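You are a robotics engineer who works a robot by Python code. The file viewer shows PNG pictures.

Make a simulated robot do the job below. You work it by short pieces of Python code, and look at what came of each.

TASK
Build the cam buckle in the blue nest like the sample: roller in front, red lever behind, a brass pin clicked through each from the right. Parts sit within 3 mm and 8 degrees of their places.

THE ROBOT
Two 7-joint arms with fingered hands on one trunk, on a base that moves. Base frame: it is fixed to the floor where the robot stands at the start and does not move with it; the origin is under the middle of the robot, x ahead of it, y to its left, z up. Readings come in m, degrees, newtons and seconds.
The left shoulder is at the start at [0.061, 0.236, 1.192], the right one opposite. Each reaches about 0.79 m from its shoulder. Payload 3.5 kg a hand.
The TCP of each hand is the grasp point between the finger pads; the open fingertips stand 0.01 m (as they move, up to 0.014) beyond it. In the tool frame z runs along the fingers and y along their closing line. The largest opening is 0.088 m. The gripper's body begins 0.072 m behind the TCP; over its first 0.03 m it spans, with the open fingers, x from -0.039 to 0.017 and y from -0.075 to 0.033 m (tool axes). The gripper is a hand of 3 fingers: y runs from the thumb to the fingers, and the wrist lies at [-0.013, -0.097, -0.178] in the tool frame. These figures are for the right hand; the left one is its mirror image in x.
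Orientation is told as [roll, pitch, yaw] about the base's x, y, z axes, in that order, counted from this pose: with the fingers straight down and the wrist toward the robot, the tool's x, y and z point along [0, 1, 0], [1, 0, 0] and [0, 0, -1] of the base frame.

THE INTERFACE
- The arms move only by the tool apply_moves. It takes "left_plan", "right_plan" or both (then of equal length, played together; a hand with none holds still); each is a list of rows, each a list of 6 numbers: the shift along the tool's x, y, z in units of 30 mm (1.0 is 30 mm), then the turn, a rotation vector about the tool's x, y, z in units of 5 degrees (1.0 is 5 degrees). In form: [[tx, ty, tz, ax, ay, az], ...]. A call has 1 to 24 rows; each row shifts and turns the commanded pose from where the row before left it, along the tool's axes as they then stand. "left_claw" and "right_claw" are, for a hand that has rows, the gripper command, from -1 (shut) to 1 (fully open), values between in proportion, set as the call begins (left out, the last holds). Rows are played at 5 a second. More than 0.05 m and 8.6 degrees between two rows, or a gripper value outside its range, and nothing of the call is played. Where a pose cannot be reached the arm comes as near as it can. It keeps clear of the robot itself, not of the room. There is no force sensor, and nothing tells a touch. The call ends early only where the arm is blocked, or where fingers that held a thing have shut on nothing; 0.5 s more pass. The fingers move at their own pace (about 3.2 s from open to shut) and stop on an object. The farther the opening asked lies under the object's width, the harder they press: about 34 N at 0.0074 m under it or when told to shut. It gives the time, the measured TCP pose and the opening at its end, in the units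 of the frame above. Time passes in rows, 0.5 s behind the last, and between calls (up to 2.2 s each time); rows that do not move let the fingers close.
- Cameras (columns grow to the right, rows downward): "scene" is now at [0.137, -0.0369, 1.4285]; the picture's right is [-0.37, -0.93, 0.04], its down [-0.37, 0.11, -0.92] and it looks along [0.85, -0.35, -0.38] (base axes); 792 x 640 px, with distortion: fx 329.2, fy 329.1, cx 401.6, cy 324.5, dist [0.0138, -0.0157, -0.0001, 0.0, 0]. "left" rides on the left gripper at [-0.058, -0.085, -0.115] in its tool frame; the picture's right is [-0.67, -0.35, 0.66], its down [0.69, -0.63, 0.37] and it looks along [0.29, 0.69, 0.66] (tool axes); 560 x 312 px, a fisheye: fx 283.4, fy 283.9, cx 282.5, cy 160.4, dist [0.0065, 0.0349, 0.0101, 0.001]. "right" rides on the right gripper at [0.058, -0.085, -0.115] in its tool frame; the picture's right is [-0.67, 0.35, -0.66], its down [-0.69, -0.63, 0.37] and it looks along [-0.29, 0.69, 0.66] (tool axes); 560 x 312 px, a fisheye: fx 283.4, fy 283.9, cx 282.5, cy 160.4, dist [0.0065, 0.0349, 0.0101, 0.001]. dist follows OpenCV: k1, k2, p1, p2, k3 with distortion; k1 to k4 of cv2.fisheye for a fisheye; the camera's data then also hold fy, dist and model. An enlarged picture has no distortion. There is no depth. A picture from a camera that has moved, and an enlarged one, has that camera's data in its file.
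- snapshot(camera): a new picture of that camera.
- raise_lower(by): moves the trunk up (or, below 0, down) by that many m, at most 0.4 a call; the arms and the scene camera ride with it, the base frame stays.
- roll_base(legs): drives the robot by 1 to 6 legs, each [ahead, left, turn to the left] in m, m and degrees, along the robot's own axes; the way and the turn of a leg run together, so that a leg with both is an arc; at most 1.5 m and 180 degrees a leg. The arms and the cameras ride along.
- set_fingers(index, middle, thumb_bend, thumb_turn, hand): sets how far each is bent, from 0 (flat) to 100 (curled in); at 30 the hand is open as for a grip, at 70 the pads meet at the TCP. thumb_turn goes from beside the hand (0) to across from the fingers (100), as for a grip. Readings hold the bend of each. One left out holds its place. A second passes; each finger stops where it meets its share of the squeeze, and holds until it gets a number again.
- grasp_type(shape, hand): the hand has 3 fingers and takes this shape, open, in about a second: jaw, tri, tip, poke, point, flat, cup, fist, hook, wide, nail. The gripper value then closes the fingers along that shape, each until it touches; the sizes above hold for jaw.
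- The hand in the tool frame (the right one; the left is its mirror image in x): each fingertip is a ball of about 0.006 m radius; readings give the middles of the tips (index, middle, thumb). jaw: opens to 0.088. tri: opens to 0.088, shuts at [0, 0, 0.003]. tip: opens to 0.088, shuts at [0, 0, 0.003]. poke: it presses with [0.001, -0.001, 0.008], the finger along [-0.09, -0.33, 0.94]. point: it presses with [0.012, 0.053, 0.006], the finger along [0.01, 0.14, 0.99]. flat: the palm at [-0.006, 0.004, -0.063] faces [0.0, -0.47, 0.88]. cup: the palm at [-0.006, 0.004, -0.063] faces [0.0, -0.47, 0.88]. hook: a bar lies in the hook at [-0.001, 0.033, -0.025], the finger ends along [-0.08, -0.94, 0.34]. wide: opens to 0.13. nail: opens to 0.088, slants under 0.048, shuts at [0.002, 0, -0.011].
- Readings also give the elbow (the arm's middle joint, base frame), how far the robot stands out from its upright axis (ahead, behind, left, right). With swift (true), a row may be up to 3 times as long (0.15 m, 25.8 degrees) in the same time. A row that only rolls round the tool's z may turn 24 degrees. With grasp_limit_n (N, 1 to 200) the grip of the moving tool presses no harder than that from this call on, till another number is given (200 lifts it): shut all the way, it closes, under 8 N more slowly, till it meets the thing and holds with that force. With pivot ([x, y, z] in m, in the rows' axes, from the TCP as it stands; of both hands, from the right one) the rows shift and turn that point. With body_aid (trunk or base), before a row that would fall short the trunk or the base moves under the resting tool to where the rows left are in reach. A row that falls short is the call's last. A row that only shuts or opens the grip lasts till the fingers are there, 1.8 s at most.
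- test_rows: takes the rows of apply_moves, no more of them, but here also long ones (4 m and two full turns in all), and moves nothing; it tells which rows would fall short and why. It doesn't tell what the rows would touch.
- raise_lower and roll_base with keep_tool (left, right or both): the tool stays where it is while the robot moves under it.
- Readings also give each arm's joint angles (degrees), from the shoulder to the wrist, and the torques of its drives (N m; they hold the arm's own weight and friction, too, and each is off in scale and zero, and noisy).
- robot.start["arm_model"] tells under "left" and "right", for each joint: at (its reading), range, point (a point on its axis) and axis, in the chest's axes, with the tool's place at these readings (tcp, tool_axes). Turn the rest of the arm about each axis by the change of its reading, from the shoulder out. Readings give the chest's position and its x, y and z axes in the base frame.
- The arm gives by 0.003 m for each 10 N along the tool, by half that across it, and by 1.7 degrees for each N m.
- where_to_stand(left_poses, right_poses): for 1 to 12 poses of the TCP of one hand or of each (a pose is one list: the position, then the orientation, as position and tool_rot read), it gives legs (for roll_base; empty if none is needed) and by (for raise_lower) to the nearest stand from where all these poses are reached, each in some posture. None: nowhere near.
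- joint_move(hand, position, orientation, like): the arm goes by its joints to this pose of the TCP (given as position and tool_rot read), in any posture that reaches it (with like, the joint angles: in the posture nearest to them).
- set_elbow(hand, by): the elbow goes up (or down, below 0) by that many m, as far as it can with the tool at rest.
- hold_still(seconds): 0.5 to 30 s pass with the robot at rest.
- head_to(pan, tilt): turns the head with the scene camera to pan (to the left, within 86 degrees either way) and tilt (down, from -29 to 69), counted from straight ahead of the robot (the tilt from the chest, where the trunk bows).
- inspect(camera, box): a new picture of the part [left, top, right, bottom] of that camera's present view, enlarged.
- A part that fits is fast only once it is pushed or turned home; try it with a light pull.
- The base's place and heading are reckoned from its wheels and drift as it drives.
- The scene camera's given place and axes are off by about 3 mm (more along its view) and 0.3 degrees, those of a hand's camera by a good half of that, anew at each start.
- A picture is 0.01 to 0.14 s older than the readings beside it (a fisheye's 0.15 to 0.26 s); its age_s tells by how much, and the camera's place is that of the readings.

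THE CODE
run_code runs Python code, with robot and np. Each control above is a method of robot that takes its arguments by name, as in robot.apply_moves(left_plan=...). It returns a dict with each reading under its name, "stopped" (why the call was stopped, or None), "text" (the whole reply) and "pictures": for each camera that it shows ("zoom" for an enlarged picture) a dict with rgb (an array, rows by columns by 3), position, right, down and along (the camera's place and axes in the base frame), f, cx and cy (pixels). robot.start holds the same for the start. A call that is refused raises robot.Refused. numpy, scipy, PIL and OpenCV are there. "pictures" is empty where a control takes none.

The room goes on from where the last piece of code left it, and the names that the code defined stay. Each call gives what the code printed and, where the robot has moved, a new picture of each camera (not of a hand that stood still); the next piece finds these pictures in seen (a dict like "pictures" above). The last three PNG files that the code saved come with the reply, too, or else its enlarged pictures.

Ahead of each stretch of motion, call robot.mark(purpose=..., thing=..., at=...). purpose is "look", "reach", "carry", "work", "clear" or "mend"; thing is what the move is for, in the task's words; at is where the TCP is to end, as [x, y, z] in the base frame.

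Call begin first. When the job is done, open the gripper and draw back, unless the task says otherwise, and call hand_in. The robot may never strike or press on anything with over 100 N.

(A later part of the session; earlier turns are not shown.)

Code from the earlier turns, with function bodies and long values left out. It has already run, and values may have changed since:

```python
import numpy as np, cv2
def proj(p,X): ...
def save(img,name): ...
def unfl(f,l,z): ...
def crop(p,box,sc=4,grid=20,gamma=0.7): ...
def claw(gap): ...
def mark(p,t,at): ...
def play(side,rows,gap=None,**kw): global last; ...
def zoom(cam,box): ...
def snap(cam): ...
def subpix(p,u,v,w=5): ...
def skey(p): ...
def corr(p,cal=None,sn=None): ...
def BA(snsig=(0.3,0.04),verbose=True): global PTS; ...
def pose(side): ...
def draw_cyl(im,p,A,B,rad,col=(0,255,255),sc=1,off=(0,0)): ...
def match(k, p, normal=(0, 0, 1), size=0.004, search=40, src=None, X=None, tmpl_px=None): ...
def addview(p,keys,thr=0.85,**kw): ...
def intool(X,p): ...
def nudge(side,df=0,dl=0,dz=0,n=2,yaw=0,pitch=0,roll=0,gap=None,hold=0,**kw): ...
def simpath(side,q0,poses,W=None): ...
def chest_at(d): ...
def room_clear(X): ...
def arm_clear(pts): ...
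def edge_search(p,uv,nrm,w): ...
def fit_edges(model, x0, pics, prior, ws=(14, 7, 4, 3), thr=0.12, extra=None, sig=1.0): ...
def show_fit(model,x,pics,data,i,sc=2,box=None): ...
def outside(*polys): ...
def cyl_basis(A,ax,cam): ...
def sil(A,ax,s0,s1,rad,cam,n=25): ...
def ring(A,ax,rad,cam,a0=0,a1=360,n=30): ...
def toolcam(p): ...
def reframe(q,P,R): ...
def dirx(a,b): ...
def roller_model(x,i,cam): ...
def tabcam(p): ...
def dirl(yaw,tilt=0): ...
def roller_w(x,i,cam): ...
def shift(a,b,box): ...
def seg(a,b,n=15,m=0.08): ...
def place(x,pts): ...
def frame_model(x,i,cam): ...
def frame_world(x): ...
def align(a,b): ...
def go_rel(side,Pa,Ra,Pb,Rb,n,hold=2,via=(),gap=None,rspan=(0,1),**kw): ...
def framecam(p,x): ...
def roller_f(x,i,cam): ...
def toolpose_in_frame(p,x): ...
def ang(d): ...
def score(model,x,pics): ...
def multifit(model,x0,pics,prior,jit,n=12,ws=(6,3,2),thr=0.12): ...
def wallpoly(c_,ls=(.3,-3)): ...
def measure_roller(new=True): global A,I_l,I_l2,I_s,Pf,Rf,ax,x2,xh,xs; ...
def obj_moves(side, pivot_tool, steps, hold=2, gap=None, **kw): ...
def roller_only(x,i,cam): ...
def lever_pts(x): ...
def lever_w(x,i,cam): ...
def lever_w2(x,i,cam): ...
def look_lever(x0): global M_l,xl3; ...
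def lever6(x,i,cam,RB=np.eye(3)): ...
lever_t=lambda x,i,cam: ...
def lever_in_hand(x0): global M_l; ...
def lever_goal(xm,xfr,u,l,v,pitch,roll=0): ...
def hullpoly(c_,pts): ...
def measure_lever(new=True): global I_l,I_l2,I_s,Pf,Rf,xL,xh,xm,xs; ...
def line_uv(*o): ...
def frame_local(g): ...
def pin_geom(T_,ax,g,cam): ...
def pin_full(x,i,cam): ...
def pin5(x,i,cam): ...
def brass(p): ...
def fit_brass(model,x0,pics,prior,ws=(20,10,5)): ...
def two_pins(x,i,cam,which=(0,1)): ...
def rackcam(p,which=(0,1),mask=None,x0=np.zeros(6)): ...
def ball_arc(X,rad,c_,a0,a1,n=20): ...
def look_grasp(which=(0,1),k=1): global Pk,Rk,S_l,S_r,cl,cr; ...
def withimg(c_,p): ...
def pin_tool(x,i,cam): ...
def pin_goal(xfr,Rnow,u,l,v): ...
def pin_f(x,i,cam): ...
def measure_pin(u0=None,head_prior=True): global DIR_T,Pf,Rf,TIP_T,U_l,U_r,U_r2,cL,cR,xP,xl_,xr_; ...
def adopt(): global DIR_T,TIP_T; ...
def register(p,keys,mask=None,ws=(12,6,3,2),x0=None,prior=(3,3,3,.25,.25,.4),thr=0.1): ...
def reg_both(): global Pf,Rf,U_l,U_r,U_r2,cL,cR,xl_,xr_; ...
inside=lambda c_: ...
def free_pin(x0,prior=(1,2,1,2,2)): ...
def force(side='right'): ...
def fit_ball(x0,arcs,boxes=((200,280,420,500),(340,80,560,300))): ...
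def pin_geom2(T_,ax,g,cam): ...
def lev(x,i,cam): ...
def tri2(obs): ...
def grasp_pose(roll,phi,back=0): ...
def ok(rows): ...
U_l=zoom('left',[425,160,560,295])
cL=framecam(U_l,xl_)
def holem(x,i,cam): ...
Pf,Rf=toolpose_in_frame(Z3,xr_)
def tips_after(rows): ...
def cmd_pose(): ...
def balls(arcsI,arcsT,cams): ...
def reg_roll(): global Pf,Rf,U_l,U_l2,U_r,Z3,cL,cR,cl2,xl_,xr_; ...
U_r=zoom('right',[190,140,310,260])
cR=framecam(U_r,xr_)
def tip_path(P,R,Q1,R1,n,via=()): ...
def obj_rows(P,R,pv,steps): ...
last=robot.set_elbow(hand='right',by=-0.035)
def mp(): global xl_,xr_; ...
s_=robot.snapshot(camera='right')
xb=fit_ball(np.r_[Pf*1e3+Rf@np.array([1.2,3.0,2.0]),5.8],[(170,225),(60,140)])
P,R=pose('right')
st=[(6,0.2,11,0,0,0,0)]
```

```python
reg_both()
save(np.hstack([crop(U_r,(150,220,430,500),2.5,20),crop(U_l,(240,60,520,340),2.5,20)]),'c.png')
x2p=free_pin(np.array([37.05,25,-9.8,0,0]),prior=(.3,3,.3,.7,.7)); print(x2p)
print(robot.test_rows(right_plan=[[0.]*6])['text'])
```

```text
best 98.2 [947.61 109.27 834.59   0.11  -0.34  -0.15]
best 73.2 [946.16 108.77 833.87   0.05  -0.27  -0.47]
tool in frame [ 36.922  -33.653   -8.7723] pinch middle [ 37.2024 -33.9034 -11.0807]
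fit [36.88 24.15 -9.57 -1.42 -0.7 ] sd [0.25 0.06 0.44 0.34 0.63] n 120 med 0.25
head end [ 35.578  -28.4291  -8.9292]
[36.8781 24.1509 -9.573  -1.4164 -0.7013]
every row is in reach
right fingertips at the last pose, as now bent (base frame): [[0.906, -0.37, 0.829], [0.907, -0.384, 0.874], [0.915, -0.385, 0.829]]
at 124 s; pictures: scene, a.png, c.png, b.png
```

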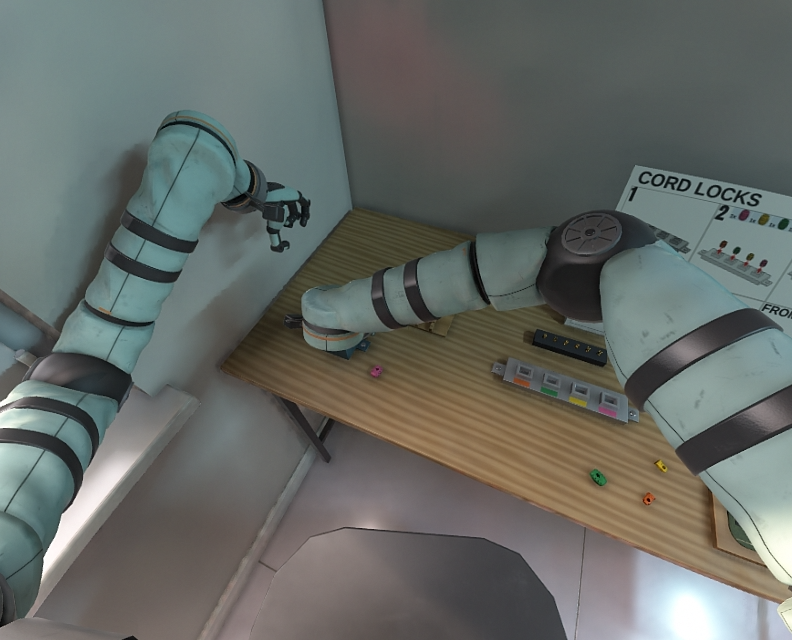

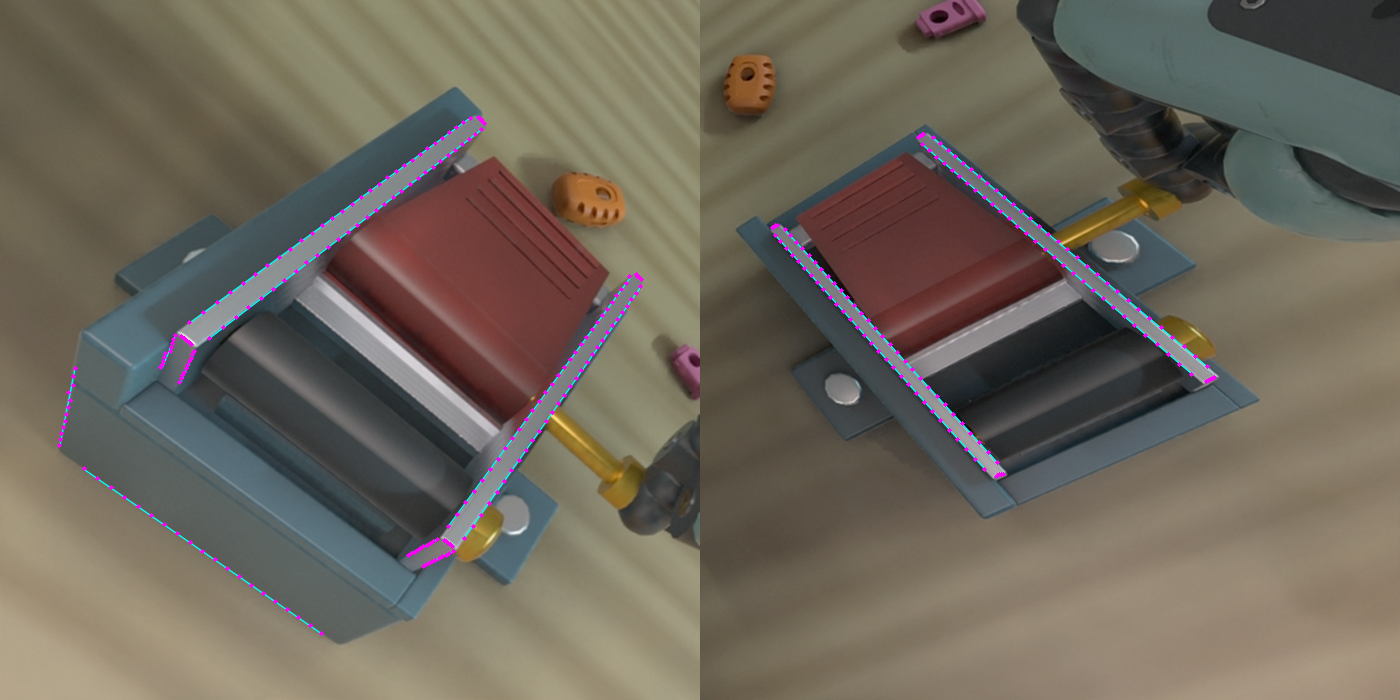

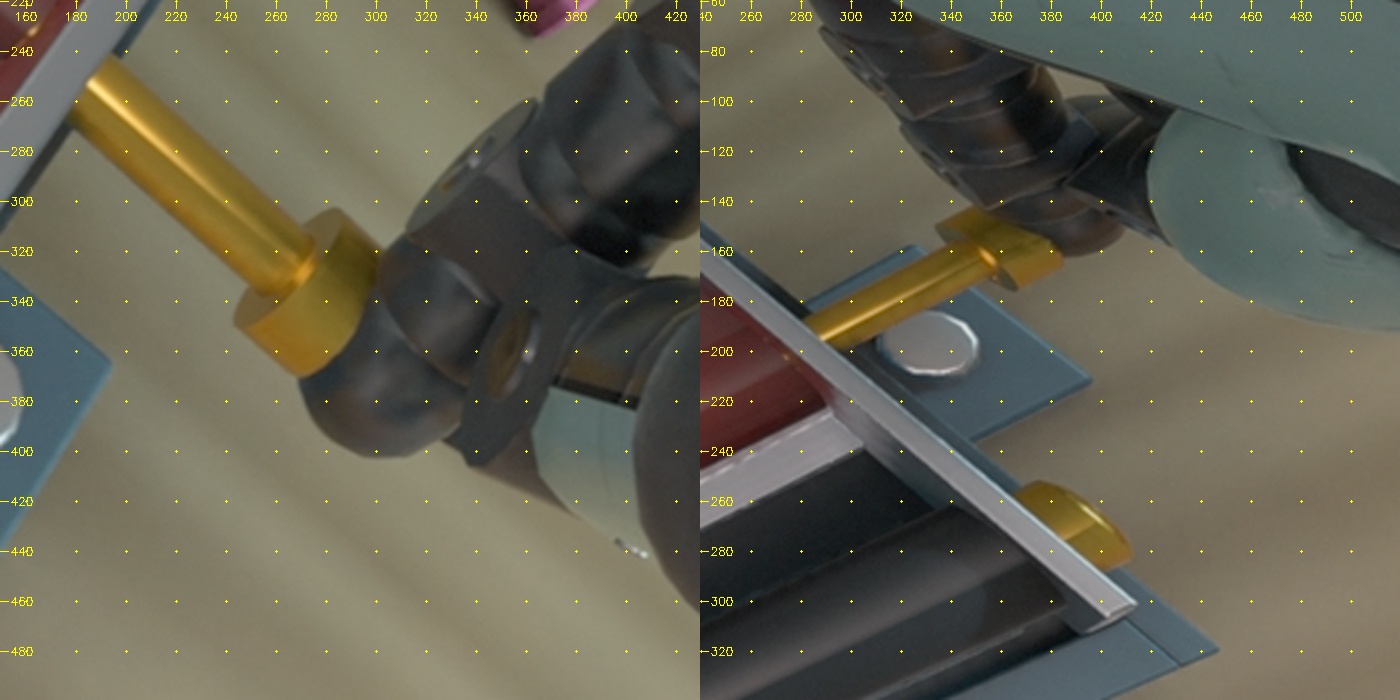

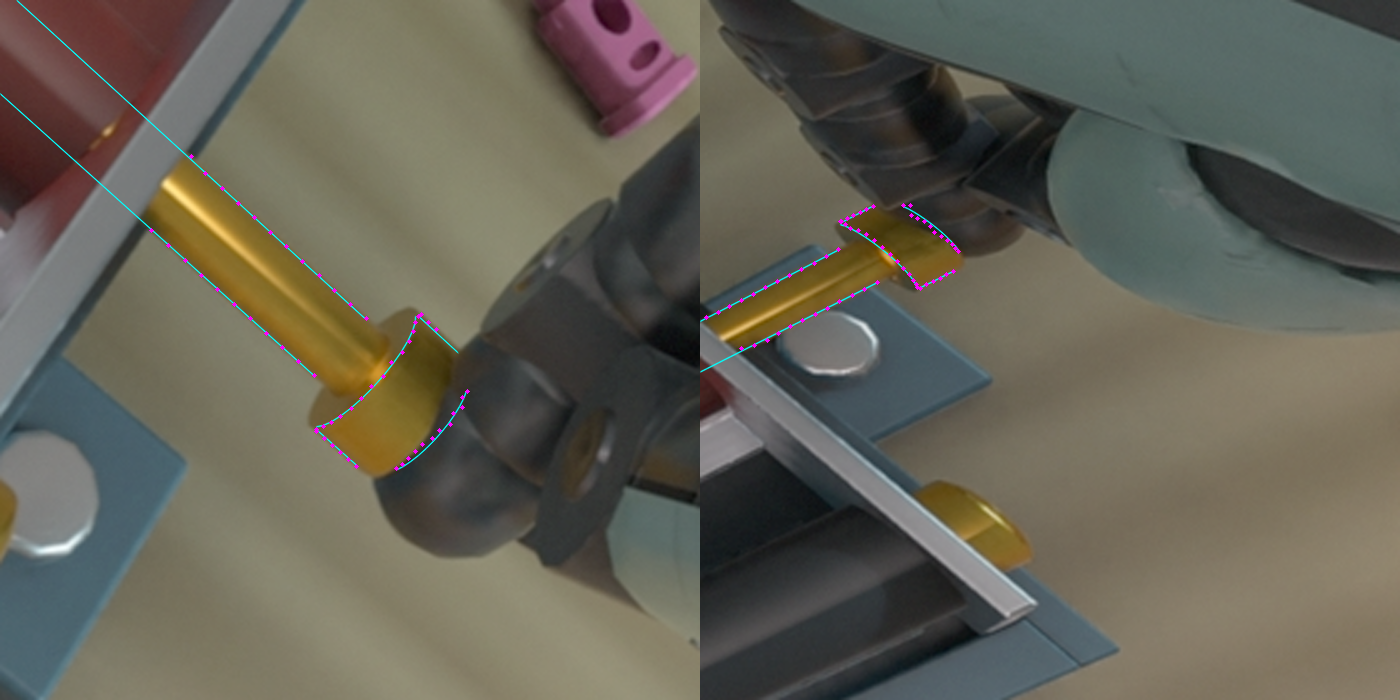

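```python
B_=tri2([(cR,(304,367)),(cL,(387,139))]); print(B_)
xb=fit_ball(np.r_[B_,5.8],[(50,170),(15,95)])
K3=zoom('scene',[345,325,385,357]); save(K3['rgb'],'a.png')
print(U_r.get('age_s'),K3.get('age_s'))
```

```text
[ 37.092  -34.5014 -12.3063]
fit [ 36.61 -33.49 -11.59   5.8 ] sd [0.14 0.12 0.21 0.09] n 40 med 0.33
ball in tool [ 0.0975 -0.2965  2.8186]
0.214 0.033
at 124 s; pictures: c.png, a.png
```

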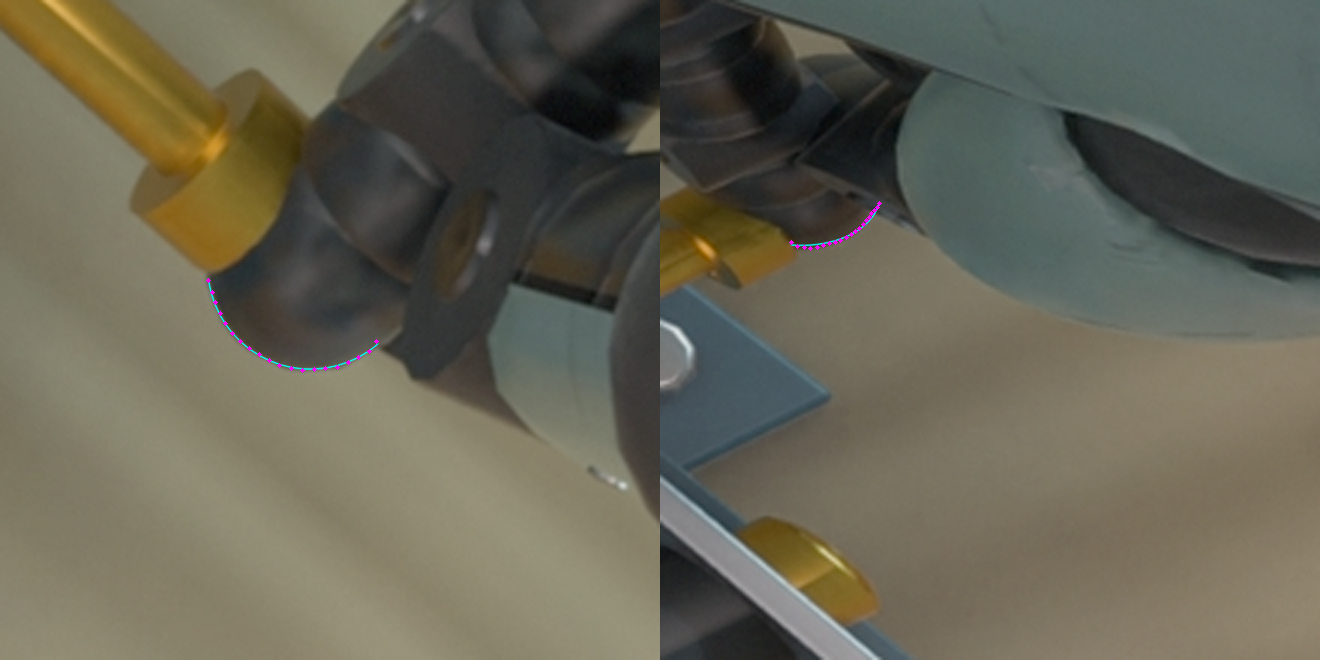

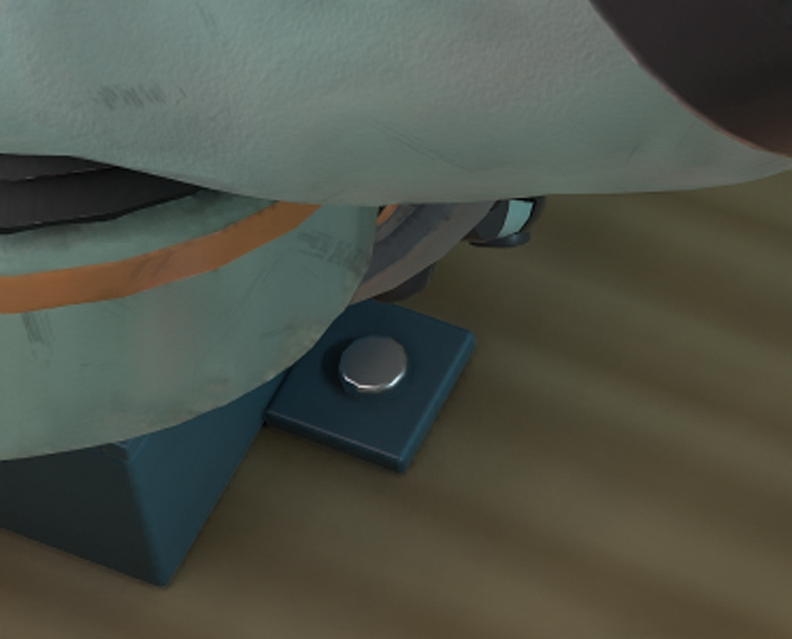

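```python
K4=zoom('scene',[315,310,385,367])
xs_=register(K4,['nFb','nRb1'],x0=np.array([947.7,109.7,833.7,0,0.3,-0.33]),prior=(2,2,.3,.1,.1,.1),ws=(14,7,3,2))
cs=framecam(K3,xs_); im=(255*(K3['rgb']/255.)**0.55).astype(np.uint8).copy()
for b_,col in(([0.1,-0.3,2.8],(0,255,0)),([2.6,-8.5,-3.5],(255,0,0)),([-5.5,5.3,-2.3],(0,255,255))):
    uv=proj(cs,ball_arc(Pf+Rf@np.array(b_)*1e-3,0.0058,cs,0,360,40)); cv2.polylines(im,[uv.round().astype(np.int32)],True,col,1)
for l_ in pin_f(x2p,0,cs['position']): cv2.polylines(im,[proj(cs,l_).round().astype(np.int32)],False,(255,255,0),1)
save(cv2.resize(im[100:480,220:620],None,fx=2.5,fy=2.5,interpolation=cv2.INTER_CUBIC),'a.png')
```

```text
best 16.3 [947.74 109.77 833.7    0.02   0.3   -0.37]
at 124 s; pictures: a.png
```

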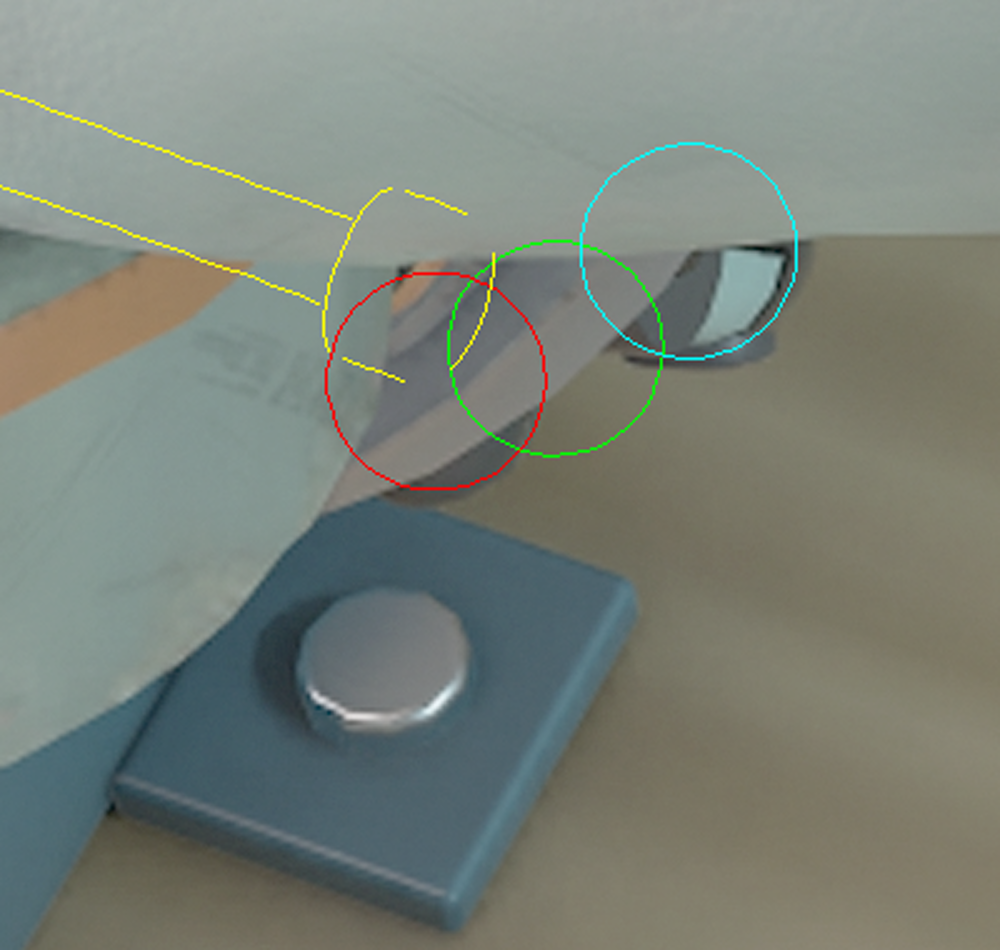

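```python
P,R=pose('right'); st=[(1,0,-5,0,0,0,0),(3,0,-8,0.6,0,0,8.5)]
t_=ok(obj_rows(P,R,np.zeros(3),st)); print(t_,ok(obj_rows(P,R,np.zeros(3),st+[(14,0,50,0,0,0,0)])))
if t_=='ok':
    mark('mend','brass pin (rear)',P+unfl(0,-0.010,0.0006))
    obj_moves('right',np.zeros(3),st,hold=0)
    last=robot.grasp_type(shape='poke',hand='right'); print(last['right_bend'],last['right_fingertips'],last['time_s'])
    reg_both()
    save(np.hstack([crop(U_r,(130,160,480,510),2,40),crop(U_l,(210,20,560,370),2,40)]),'c.png')
```

```text
ok ok
t 125.7 stopped None | pose [0.9862 0.0635 0.8272] [ 9.86  0.4  -0.91] | read [0.9871 0.0647 0.8278] [9.9, 0.4, -27.9]
  gap 0.0 bend [74.0, 97.0, 70.0, 100.0] tips [[0.0049, -0.0031, -0.0004], [-0.0077, -0.0013, -0.0453], [-0.0045, 0.0007, 0.0024]]
  q [99.5, 13.4, -101.8, 86.2, -153.1, 86.2, -73.9] tau [14.45, 3.4, 5.29, 0.09, -0.32, 0.23, 0.06] elbow [ 0.9452 -0.2246  1.141 ] chest [0.4199, -0.4031, 1.1439]
[66.0, 89.0, 100.0, 95.0] [[0.0014, 0.0058, 0.0042], [-0.0068, -0.003, -0.0346], [0.0083, 0.0018, -0.0321]] 127.3
best 81.3 [948.36 108.06 834.77  -0.13  -0.48  -0.42]
best 72.9 [947.31 109.2  833.46   0.04  -0.29  -0.4 ]
tool in frame [ 37.8735 -44.1427  -7.8829] pinch middle [ 38.139  -44.0419 -10.2044]
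at 127 s; pictures: scene, right, a.png, c.png
```

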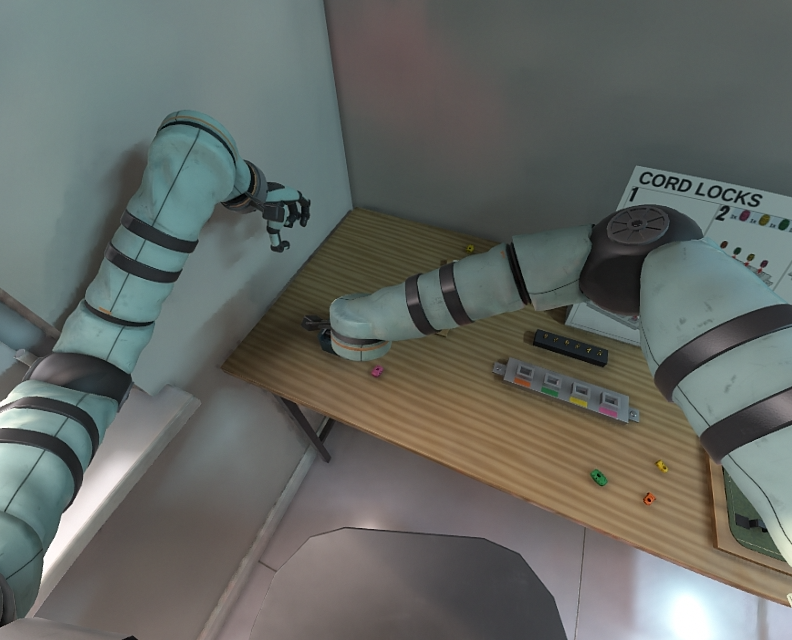

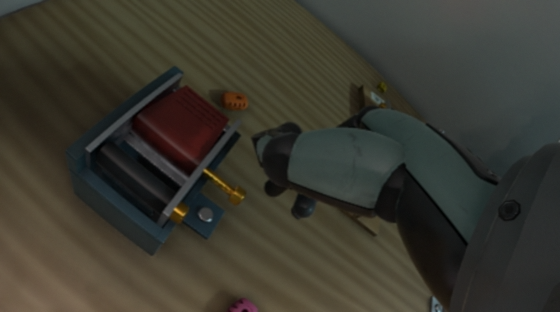

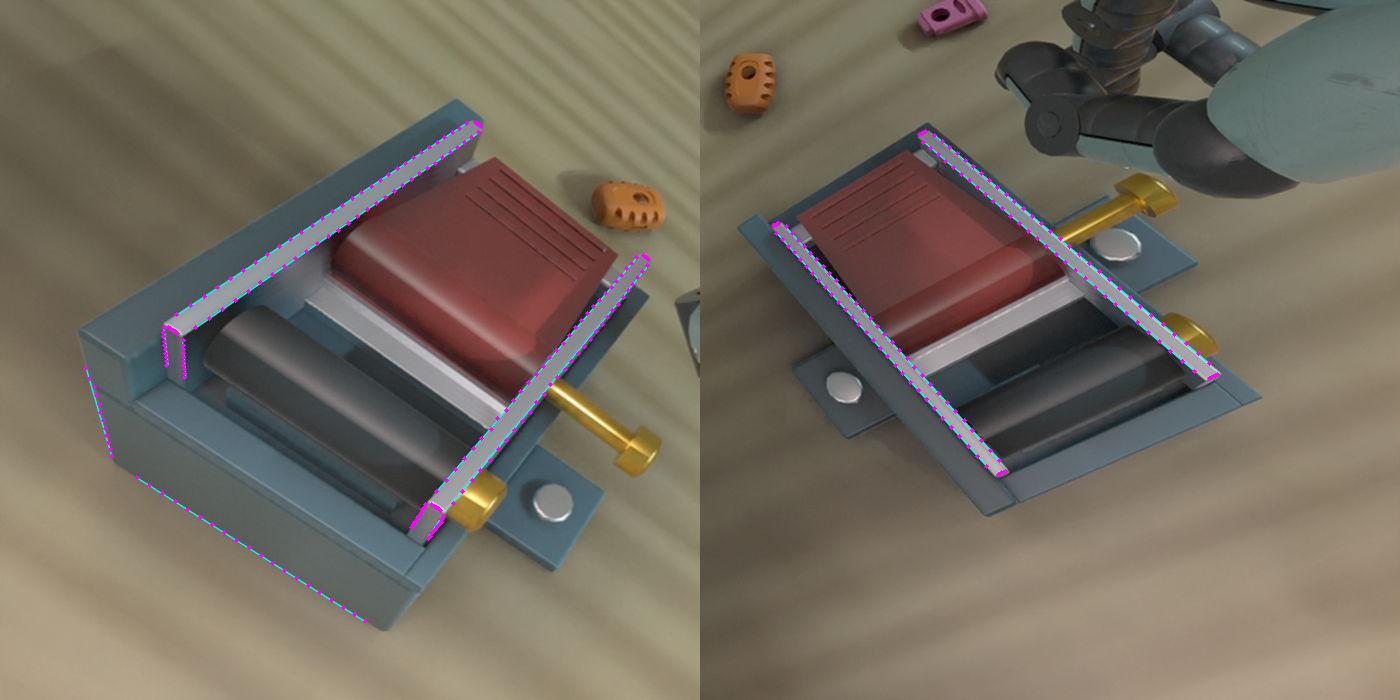

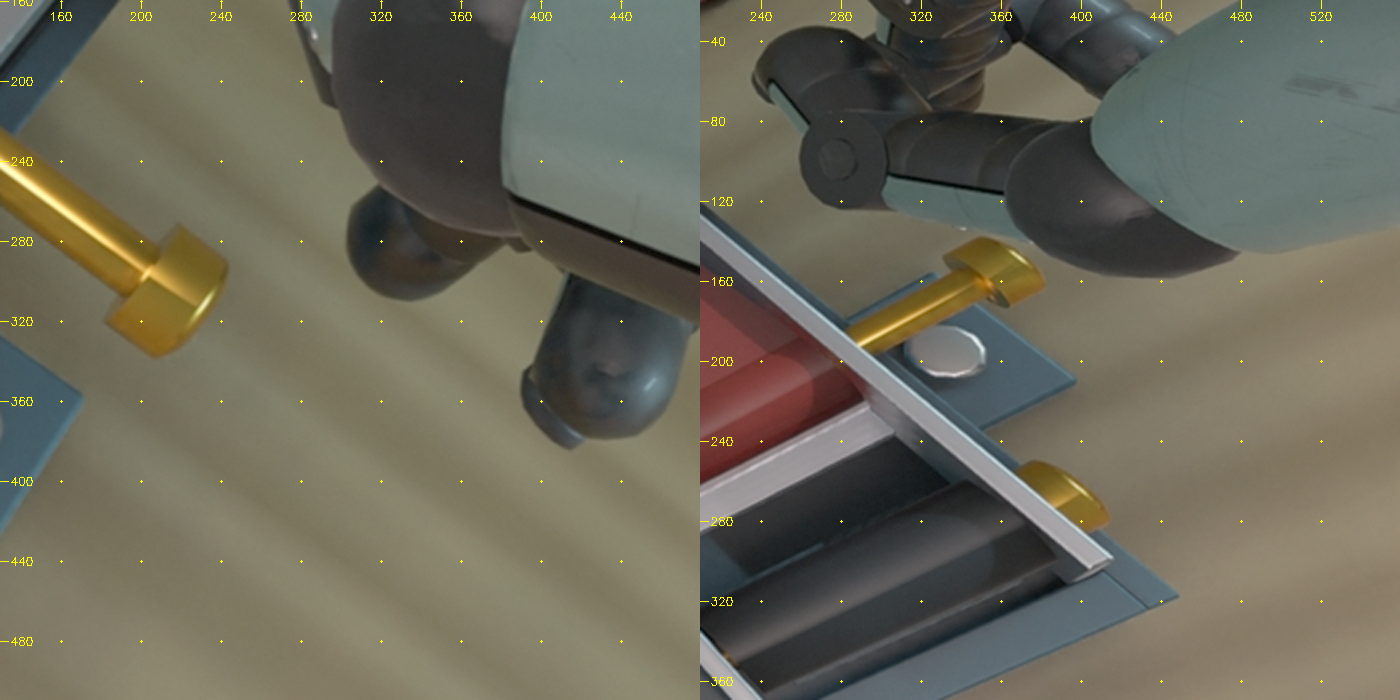

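```python
P,R=pose('right'); mark('work','brass pin (rear)',P+unfl(-0.002,0.031,0.0))
nudge('right',df=-1.8,dl=6,dz=0.1,n=3,hold=2)
tau0=np.array(last['right_joint torques'])
reg_both()
x2p=free_pin(np.array([37.05,24.5,-9.8,0,0]),prior=(.3,3,.3,.7,.7)); print(x2p)
save(np.hstack([crop(U_r,(130,160,480,510),2,40),crop(U_l,(210,20,560,370),2,40)]),'c.png')
```

```text
t 128.5 stopped None | pose [0.9834 0.0696 0.8288] [ 9.92  0.25 -0.92] | read [0.9827 0.0693 0.8285] [9.9, 0.4, -27.9]
  gap 0.0 bend [71.0, 93.0, 100.0, 100.0] tips [[0.0017, 0.0015, 0.0026], [-0.0072, -0.0033, -0.0398], [0.0053, -0.0015, -0.0343]]
  q [102.7, 11.7, -104.9, 85.1, -148.8, 83.0, -70.9] tau [14.45, 4.55, 5.01, -0.35, -0.36, 0.23, 0.02] elbow [ 0.9434 -0.2117  1.1506] chest [0.4184, -0.4033, 1.1411]
best 102.8 [948.   108.3  835.82  -0.02  -0.62  -0.42]
best 72.8 [947.57 109.08 833.34   0.05  -0.28  -0.4 ]
tool in frame [ 35.5999 -38.4583  -7.4495] pinch middle [ 35.8656 -38.3594  -9.771 ]
fit [36.9  24.45 -9.75 -0.63  0.12] sd [0.21 0.05 0.25 0.28 0.35] n 123 med 0.3
head end [ 36.3171 -28.1494  -9.8653]
[36.8991 24.4473 -9.7512 -0.6339  0.1243]
at 129 s; pictures: scene, right, a.png, b.png, c.png
```

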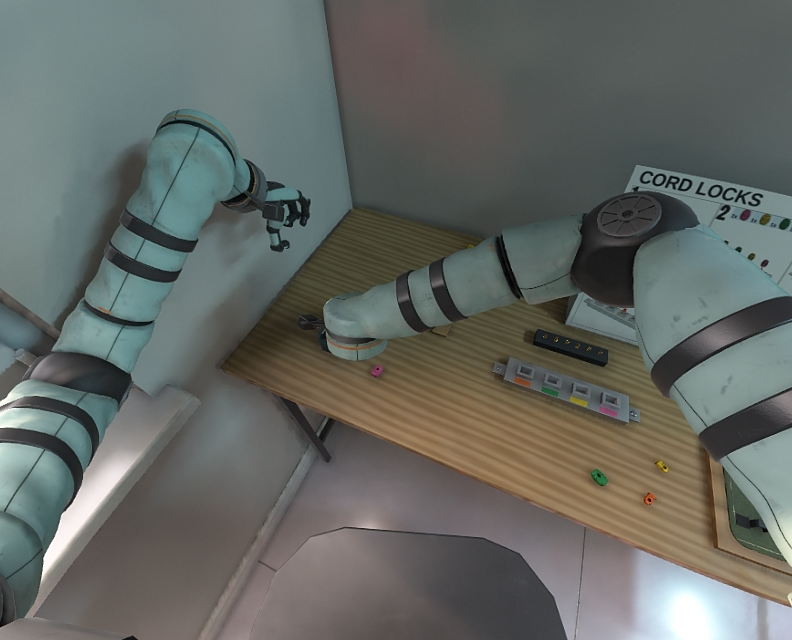

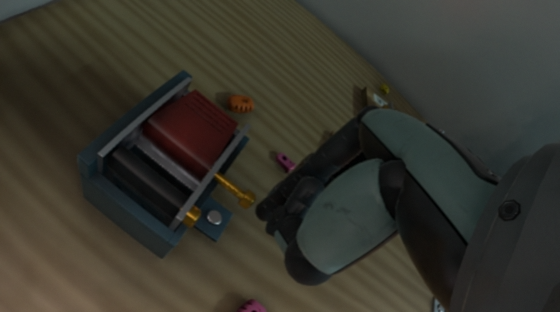

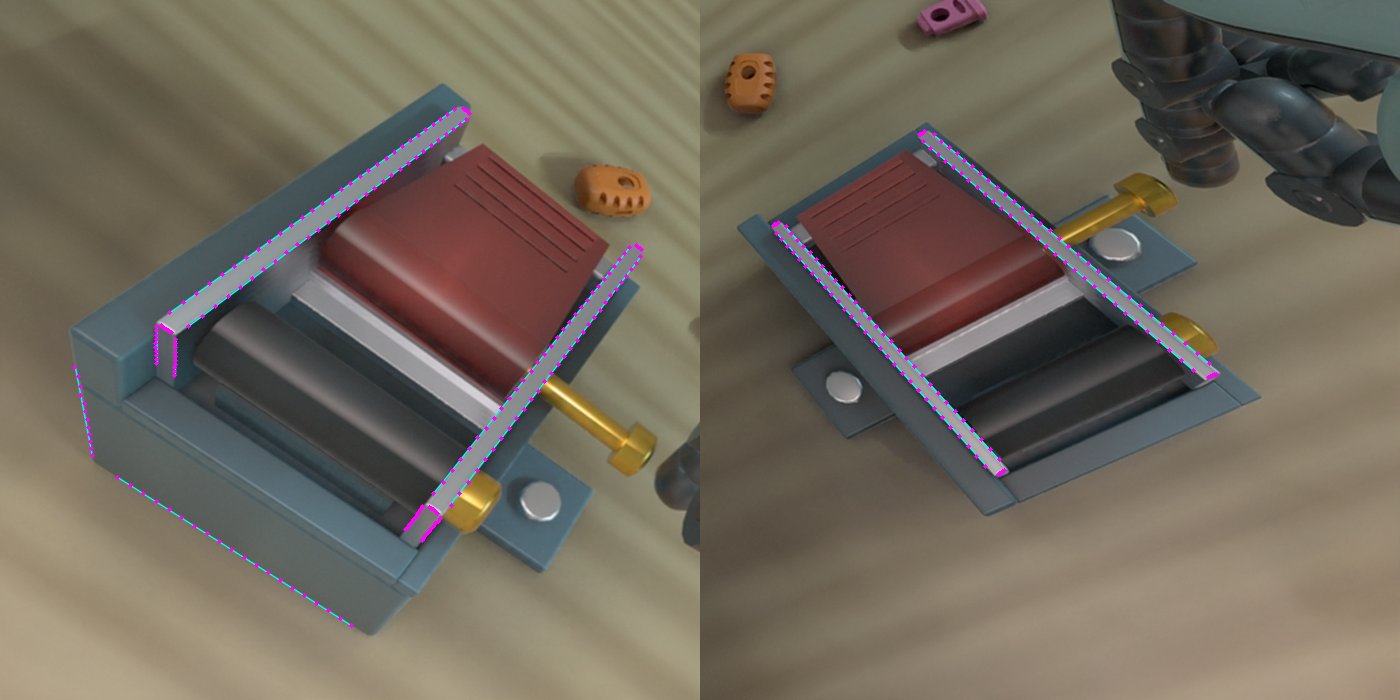

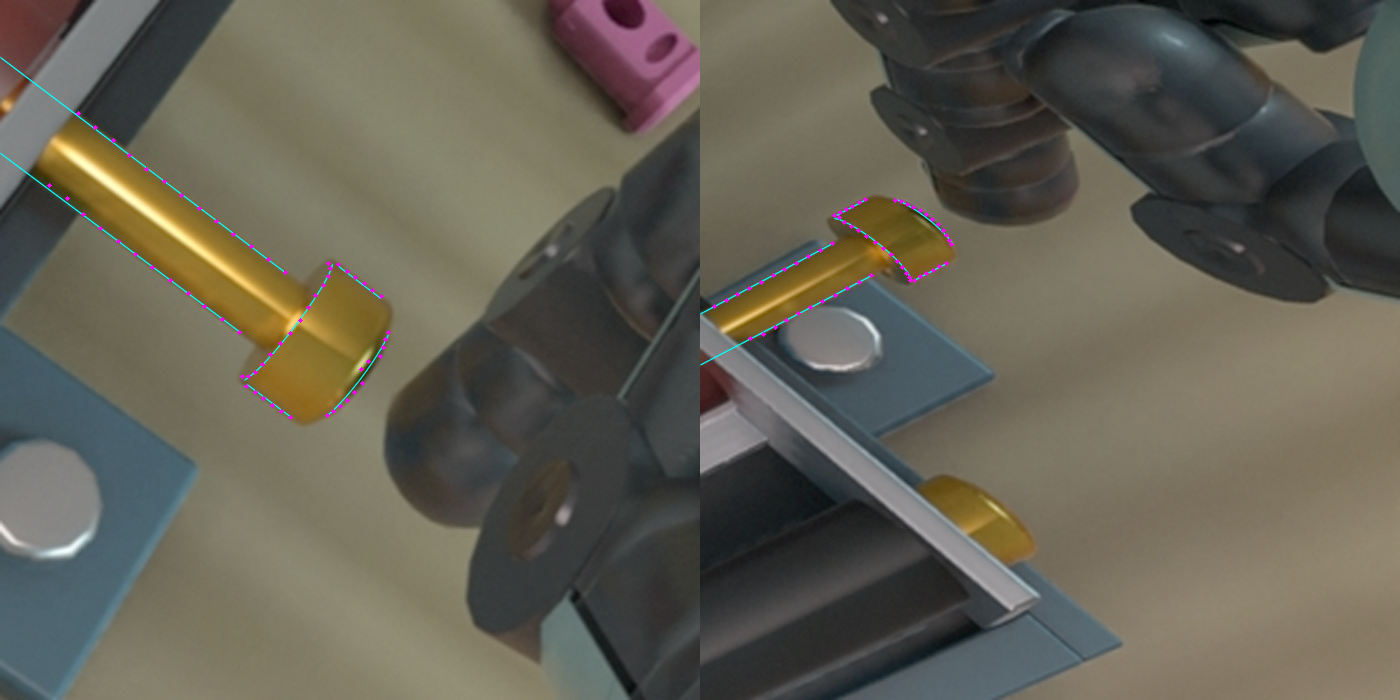

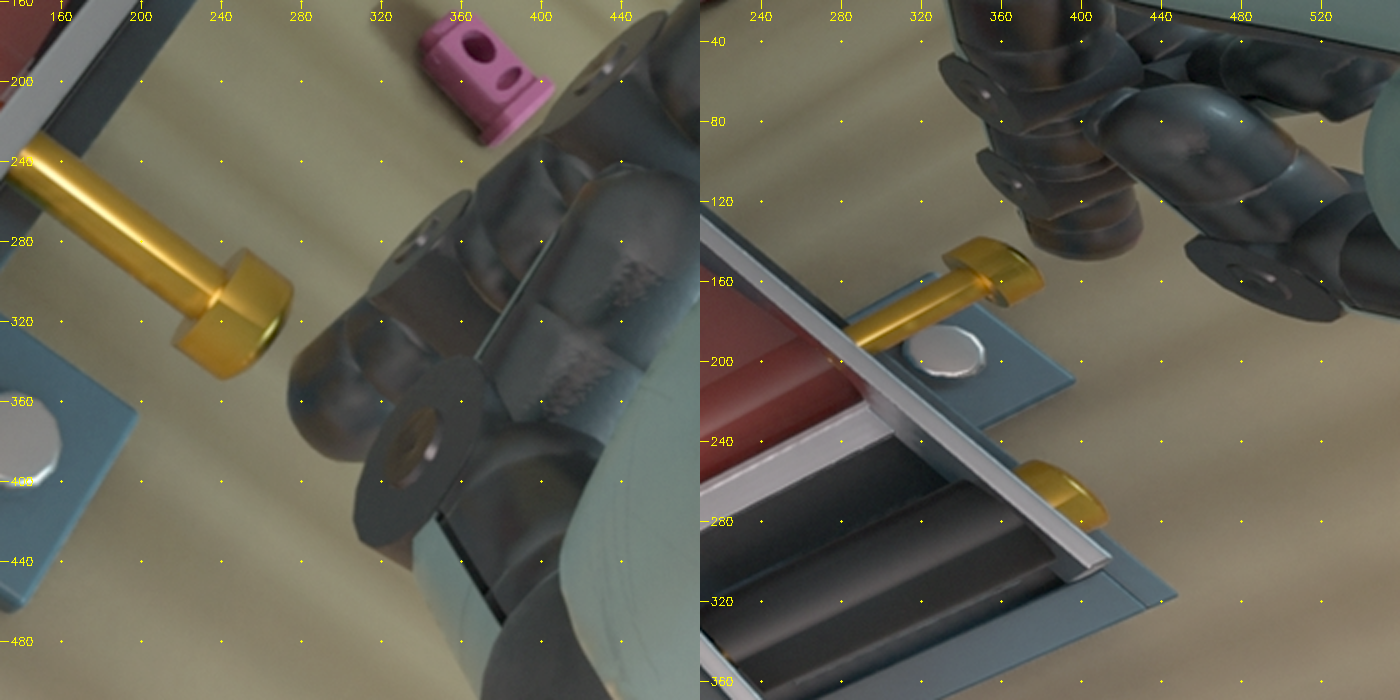

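```python
xb=fit_ball(np.r_[Pf*1e3+Rf@np.array([1.0,0.8,1.8]),5.8],[(90,215),(10,140)])
print('thumb disc',tri2([(cR,(340,382)),(cL,(490,160))]),'index discs',tri2([(cR,(340,281)),(cL,(364,110))]),tri2([(cR,(438,190)),(cL,(349,66))]))
```

```text
fit [ 36.27 -37.1   -8.2    5.76] sd [0.15 0.1  0.2  0.1 ] n 40 med 0.14
ball in tool [1.2144 0.6702 0.9664]
thumb disc [ 17.5996 -34.6581  19.4658] index discs [ 43.1865 -32.6233   4.0504] [ 49.9515 -33.0551  26.8307]
at 129 s; pictures: c.png
```

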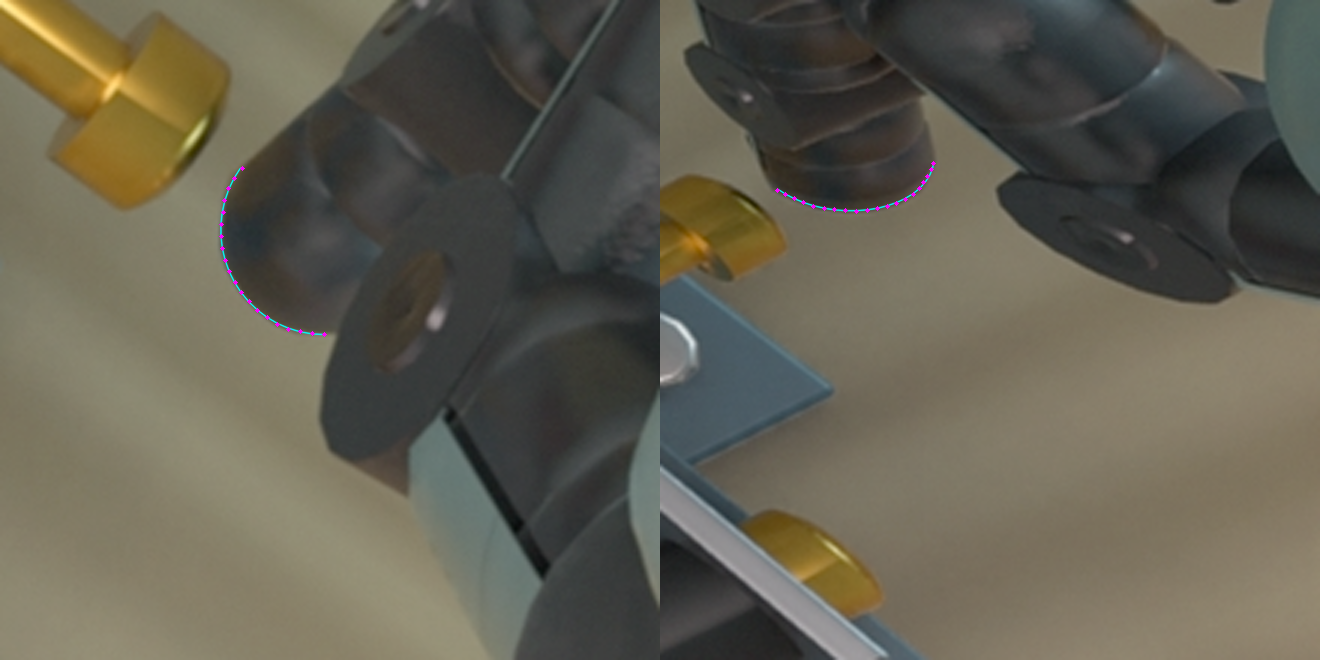

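```python
P,R=pose('right'); st=[(1,0.4,1.5,-1.8,0,0,0),(7,0.1,17,0,0,0,0)]
print(ok(obj_rows(P,R,np.zeros(3),st)))
obj_moves('right',np.zeros(3),st); force(); reg_both()
save(np.hstack([crop(U_r,(130,160,480,510),2,40),crop(U_l,(160,40,510,390),2,40)]),'b.png')
```

```text
ok
t 130.7 stopped None | pose [0.9849 0.0857 0.8256] [ 9.79  0.38 -1.02] | read [0.9842 0.0845 0.8248] [9.8, 0.2, -28.0]
  gap 0.0 bend [71.0, 93.0, 100.0, 100.0] tips [[0.0017, 0.0015, 0.0026], [-0.0072, -0.0033, -0.0398], [0.0053, -0.0015, -0.0343]]
  q [102.3, 8.4, -104.4, 79.5, -147.2, 82.2, -73.1] tau [15.69, 2.03, 7.23, -0.87, -1.11, -0.96, 0.23] elbow [ 0.9324 -0.2009  1.1462] chest [0.4181, -0.4042, 1.1417]
force (f,l,z) [ 0.1  8.5 -1.1]
best 104.9 [948.73 107.85 834.88  -0.02  -0.44  -0.28]
best 73.6 [947.26 110.35 833.72   0.06  -0.3   -0.45]
tool in frame [ 36.2043 -21.9933  -9.5324] pinch middle [ 36.4723 -21.9009 -11.8539]
at 131 s; pictures: scene, right, a.png, b.png
```

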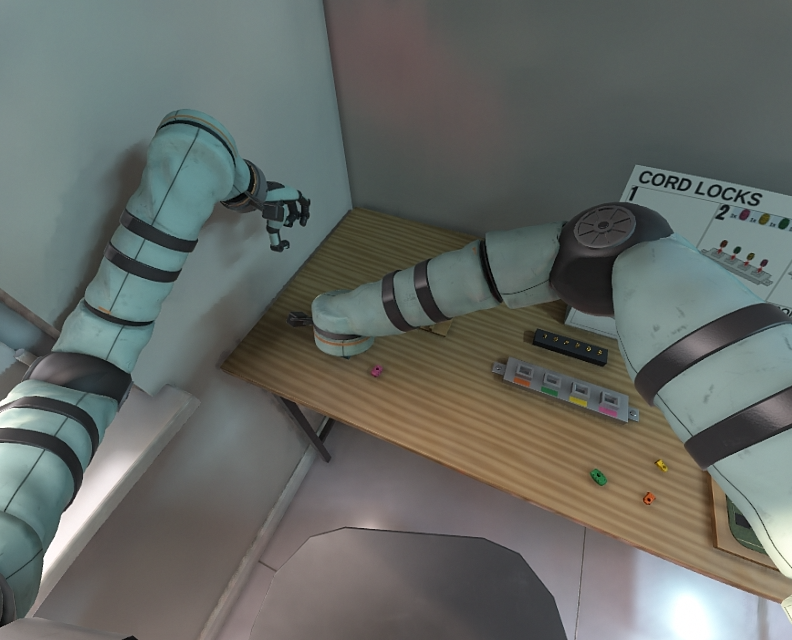

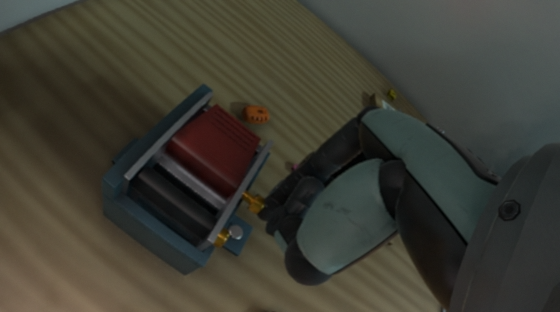

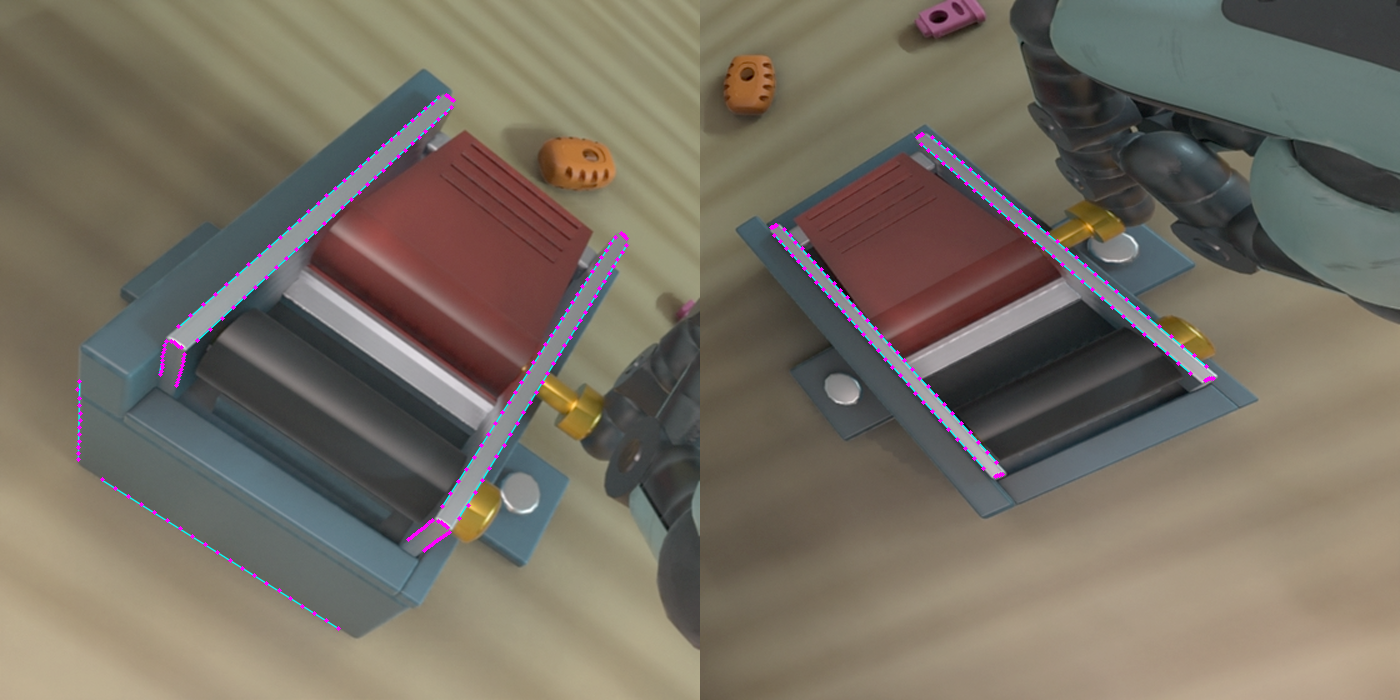

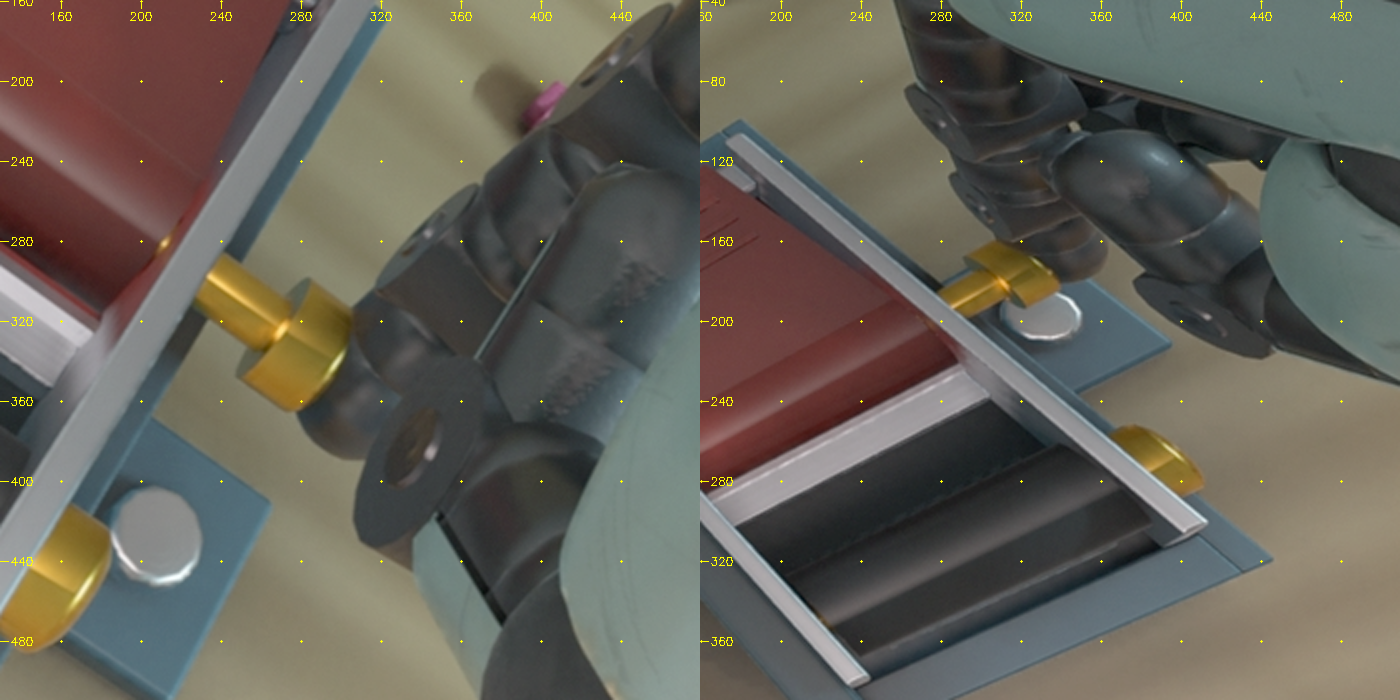

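```python
x2p=free_pin(np.array([37.05,35.5,-9.8,0,0]),prior=(.1,3,.1,.05,.05)); print(x2p)
rest=43.9-x2p[1]; print('to go',rest)
P,R=pose('right'); st=[(4,0.1,rest,0.3,0,0,0),(4,0,8,0,0,0,0)]
t_=ok(obj_rows(P,R,np.zeros(3),st)); print(t_)
if 6<rest<11 and t_=='ok':
    mark('work','brass pin (rear)',P+unfl(0,0.011,0))
    obj_moves('right',np.zeros(3),st); force(); reg_both()
    x2p=free_pin(np.array([37.05,43.9,-9.8,0,0]),prior=(.1,3,.1,.02,.02)); print(x2p)
    save(np.hstack([crop(U_r,(130,160,480,510),2,40),crop(U_l,(160,40,510,390),2,40)]),'c.png')
```

```text
fit [36.89 35.44 -9.83 -0.01  0.01] sd [0.08 0.05 0.1  0.05 0.05] n 86 med 0.3
head end [ 36.8787 -17.1631  -9.8419]
[36.8901 35.4369 -9.8335 -0.0124  0.0092]
to go 8.463107556848634
ok
t 133.0 stopped None | pose [0.9855 0.0953 0.826 ] [ 9.74  0.38 -1.13] | read [0.9856 0.0951 0.827 ] [9.7, 0.4, -28.1]
  gap 0.0 bend [73.0, 93.0, 100.0, 100.0] tips [[0.0022, -0.0031, 0.0007], [-0.0072, -0.0033, -0.0398], [0.0053, -0.0015, -0.0343]]
  q [102.2, 6.0, -104.0, 75.3, -145.7, 81.8, -75.1] tau [20.05, -3.18, 13.22, -0.42, -2.42, -4.0, 0.79] elbow [ 0.9241 -0.1916  1.1427] chest [0.4159, -0.4093, 1.1414]
force (f,l,z) [-3.2 26.4  1.5]
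best 92.4 [947.15 108.45 834.9    0.03  -0.52  -0.14]
best 71.7 [947.95 109.69 833.78   0.05  -0.3   -0.39]
tool in frame [ 38.3072 -13.0793  -9.2438] pinch middle [ 38.5724 -12.9922 -11.5659]
fit [36.3  45.13 -9.8  -0.   -0.  ] sd [0.18 0.08 0.1  0.02 0.02] n 29 med 0.79
head end [36.3018 -7.4696 -9.7992]
[36.3018 45.1304 -9.7994 -0.     -0.0002]
at 133 s; pictures: scene, right, left, a.png, b.png, c.png
```

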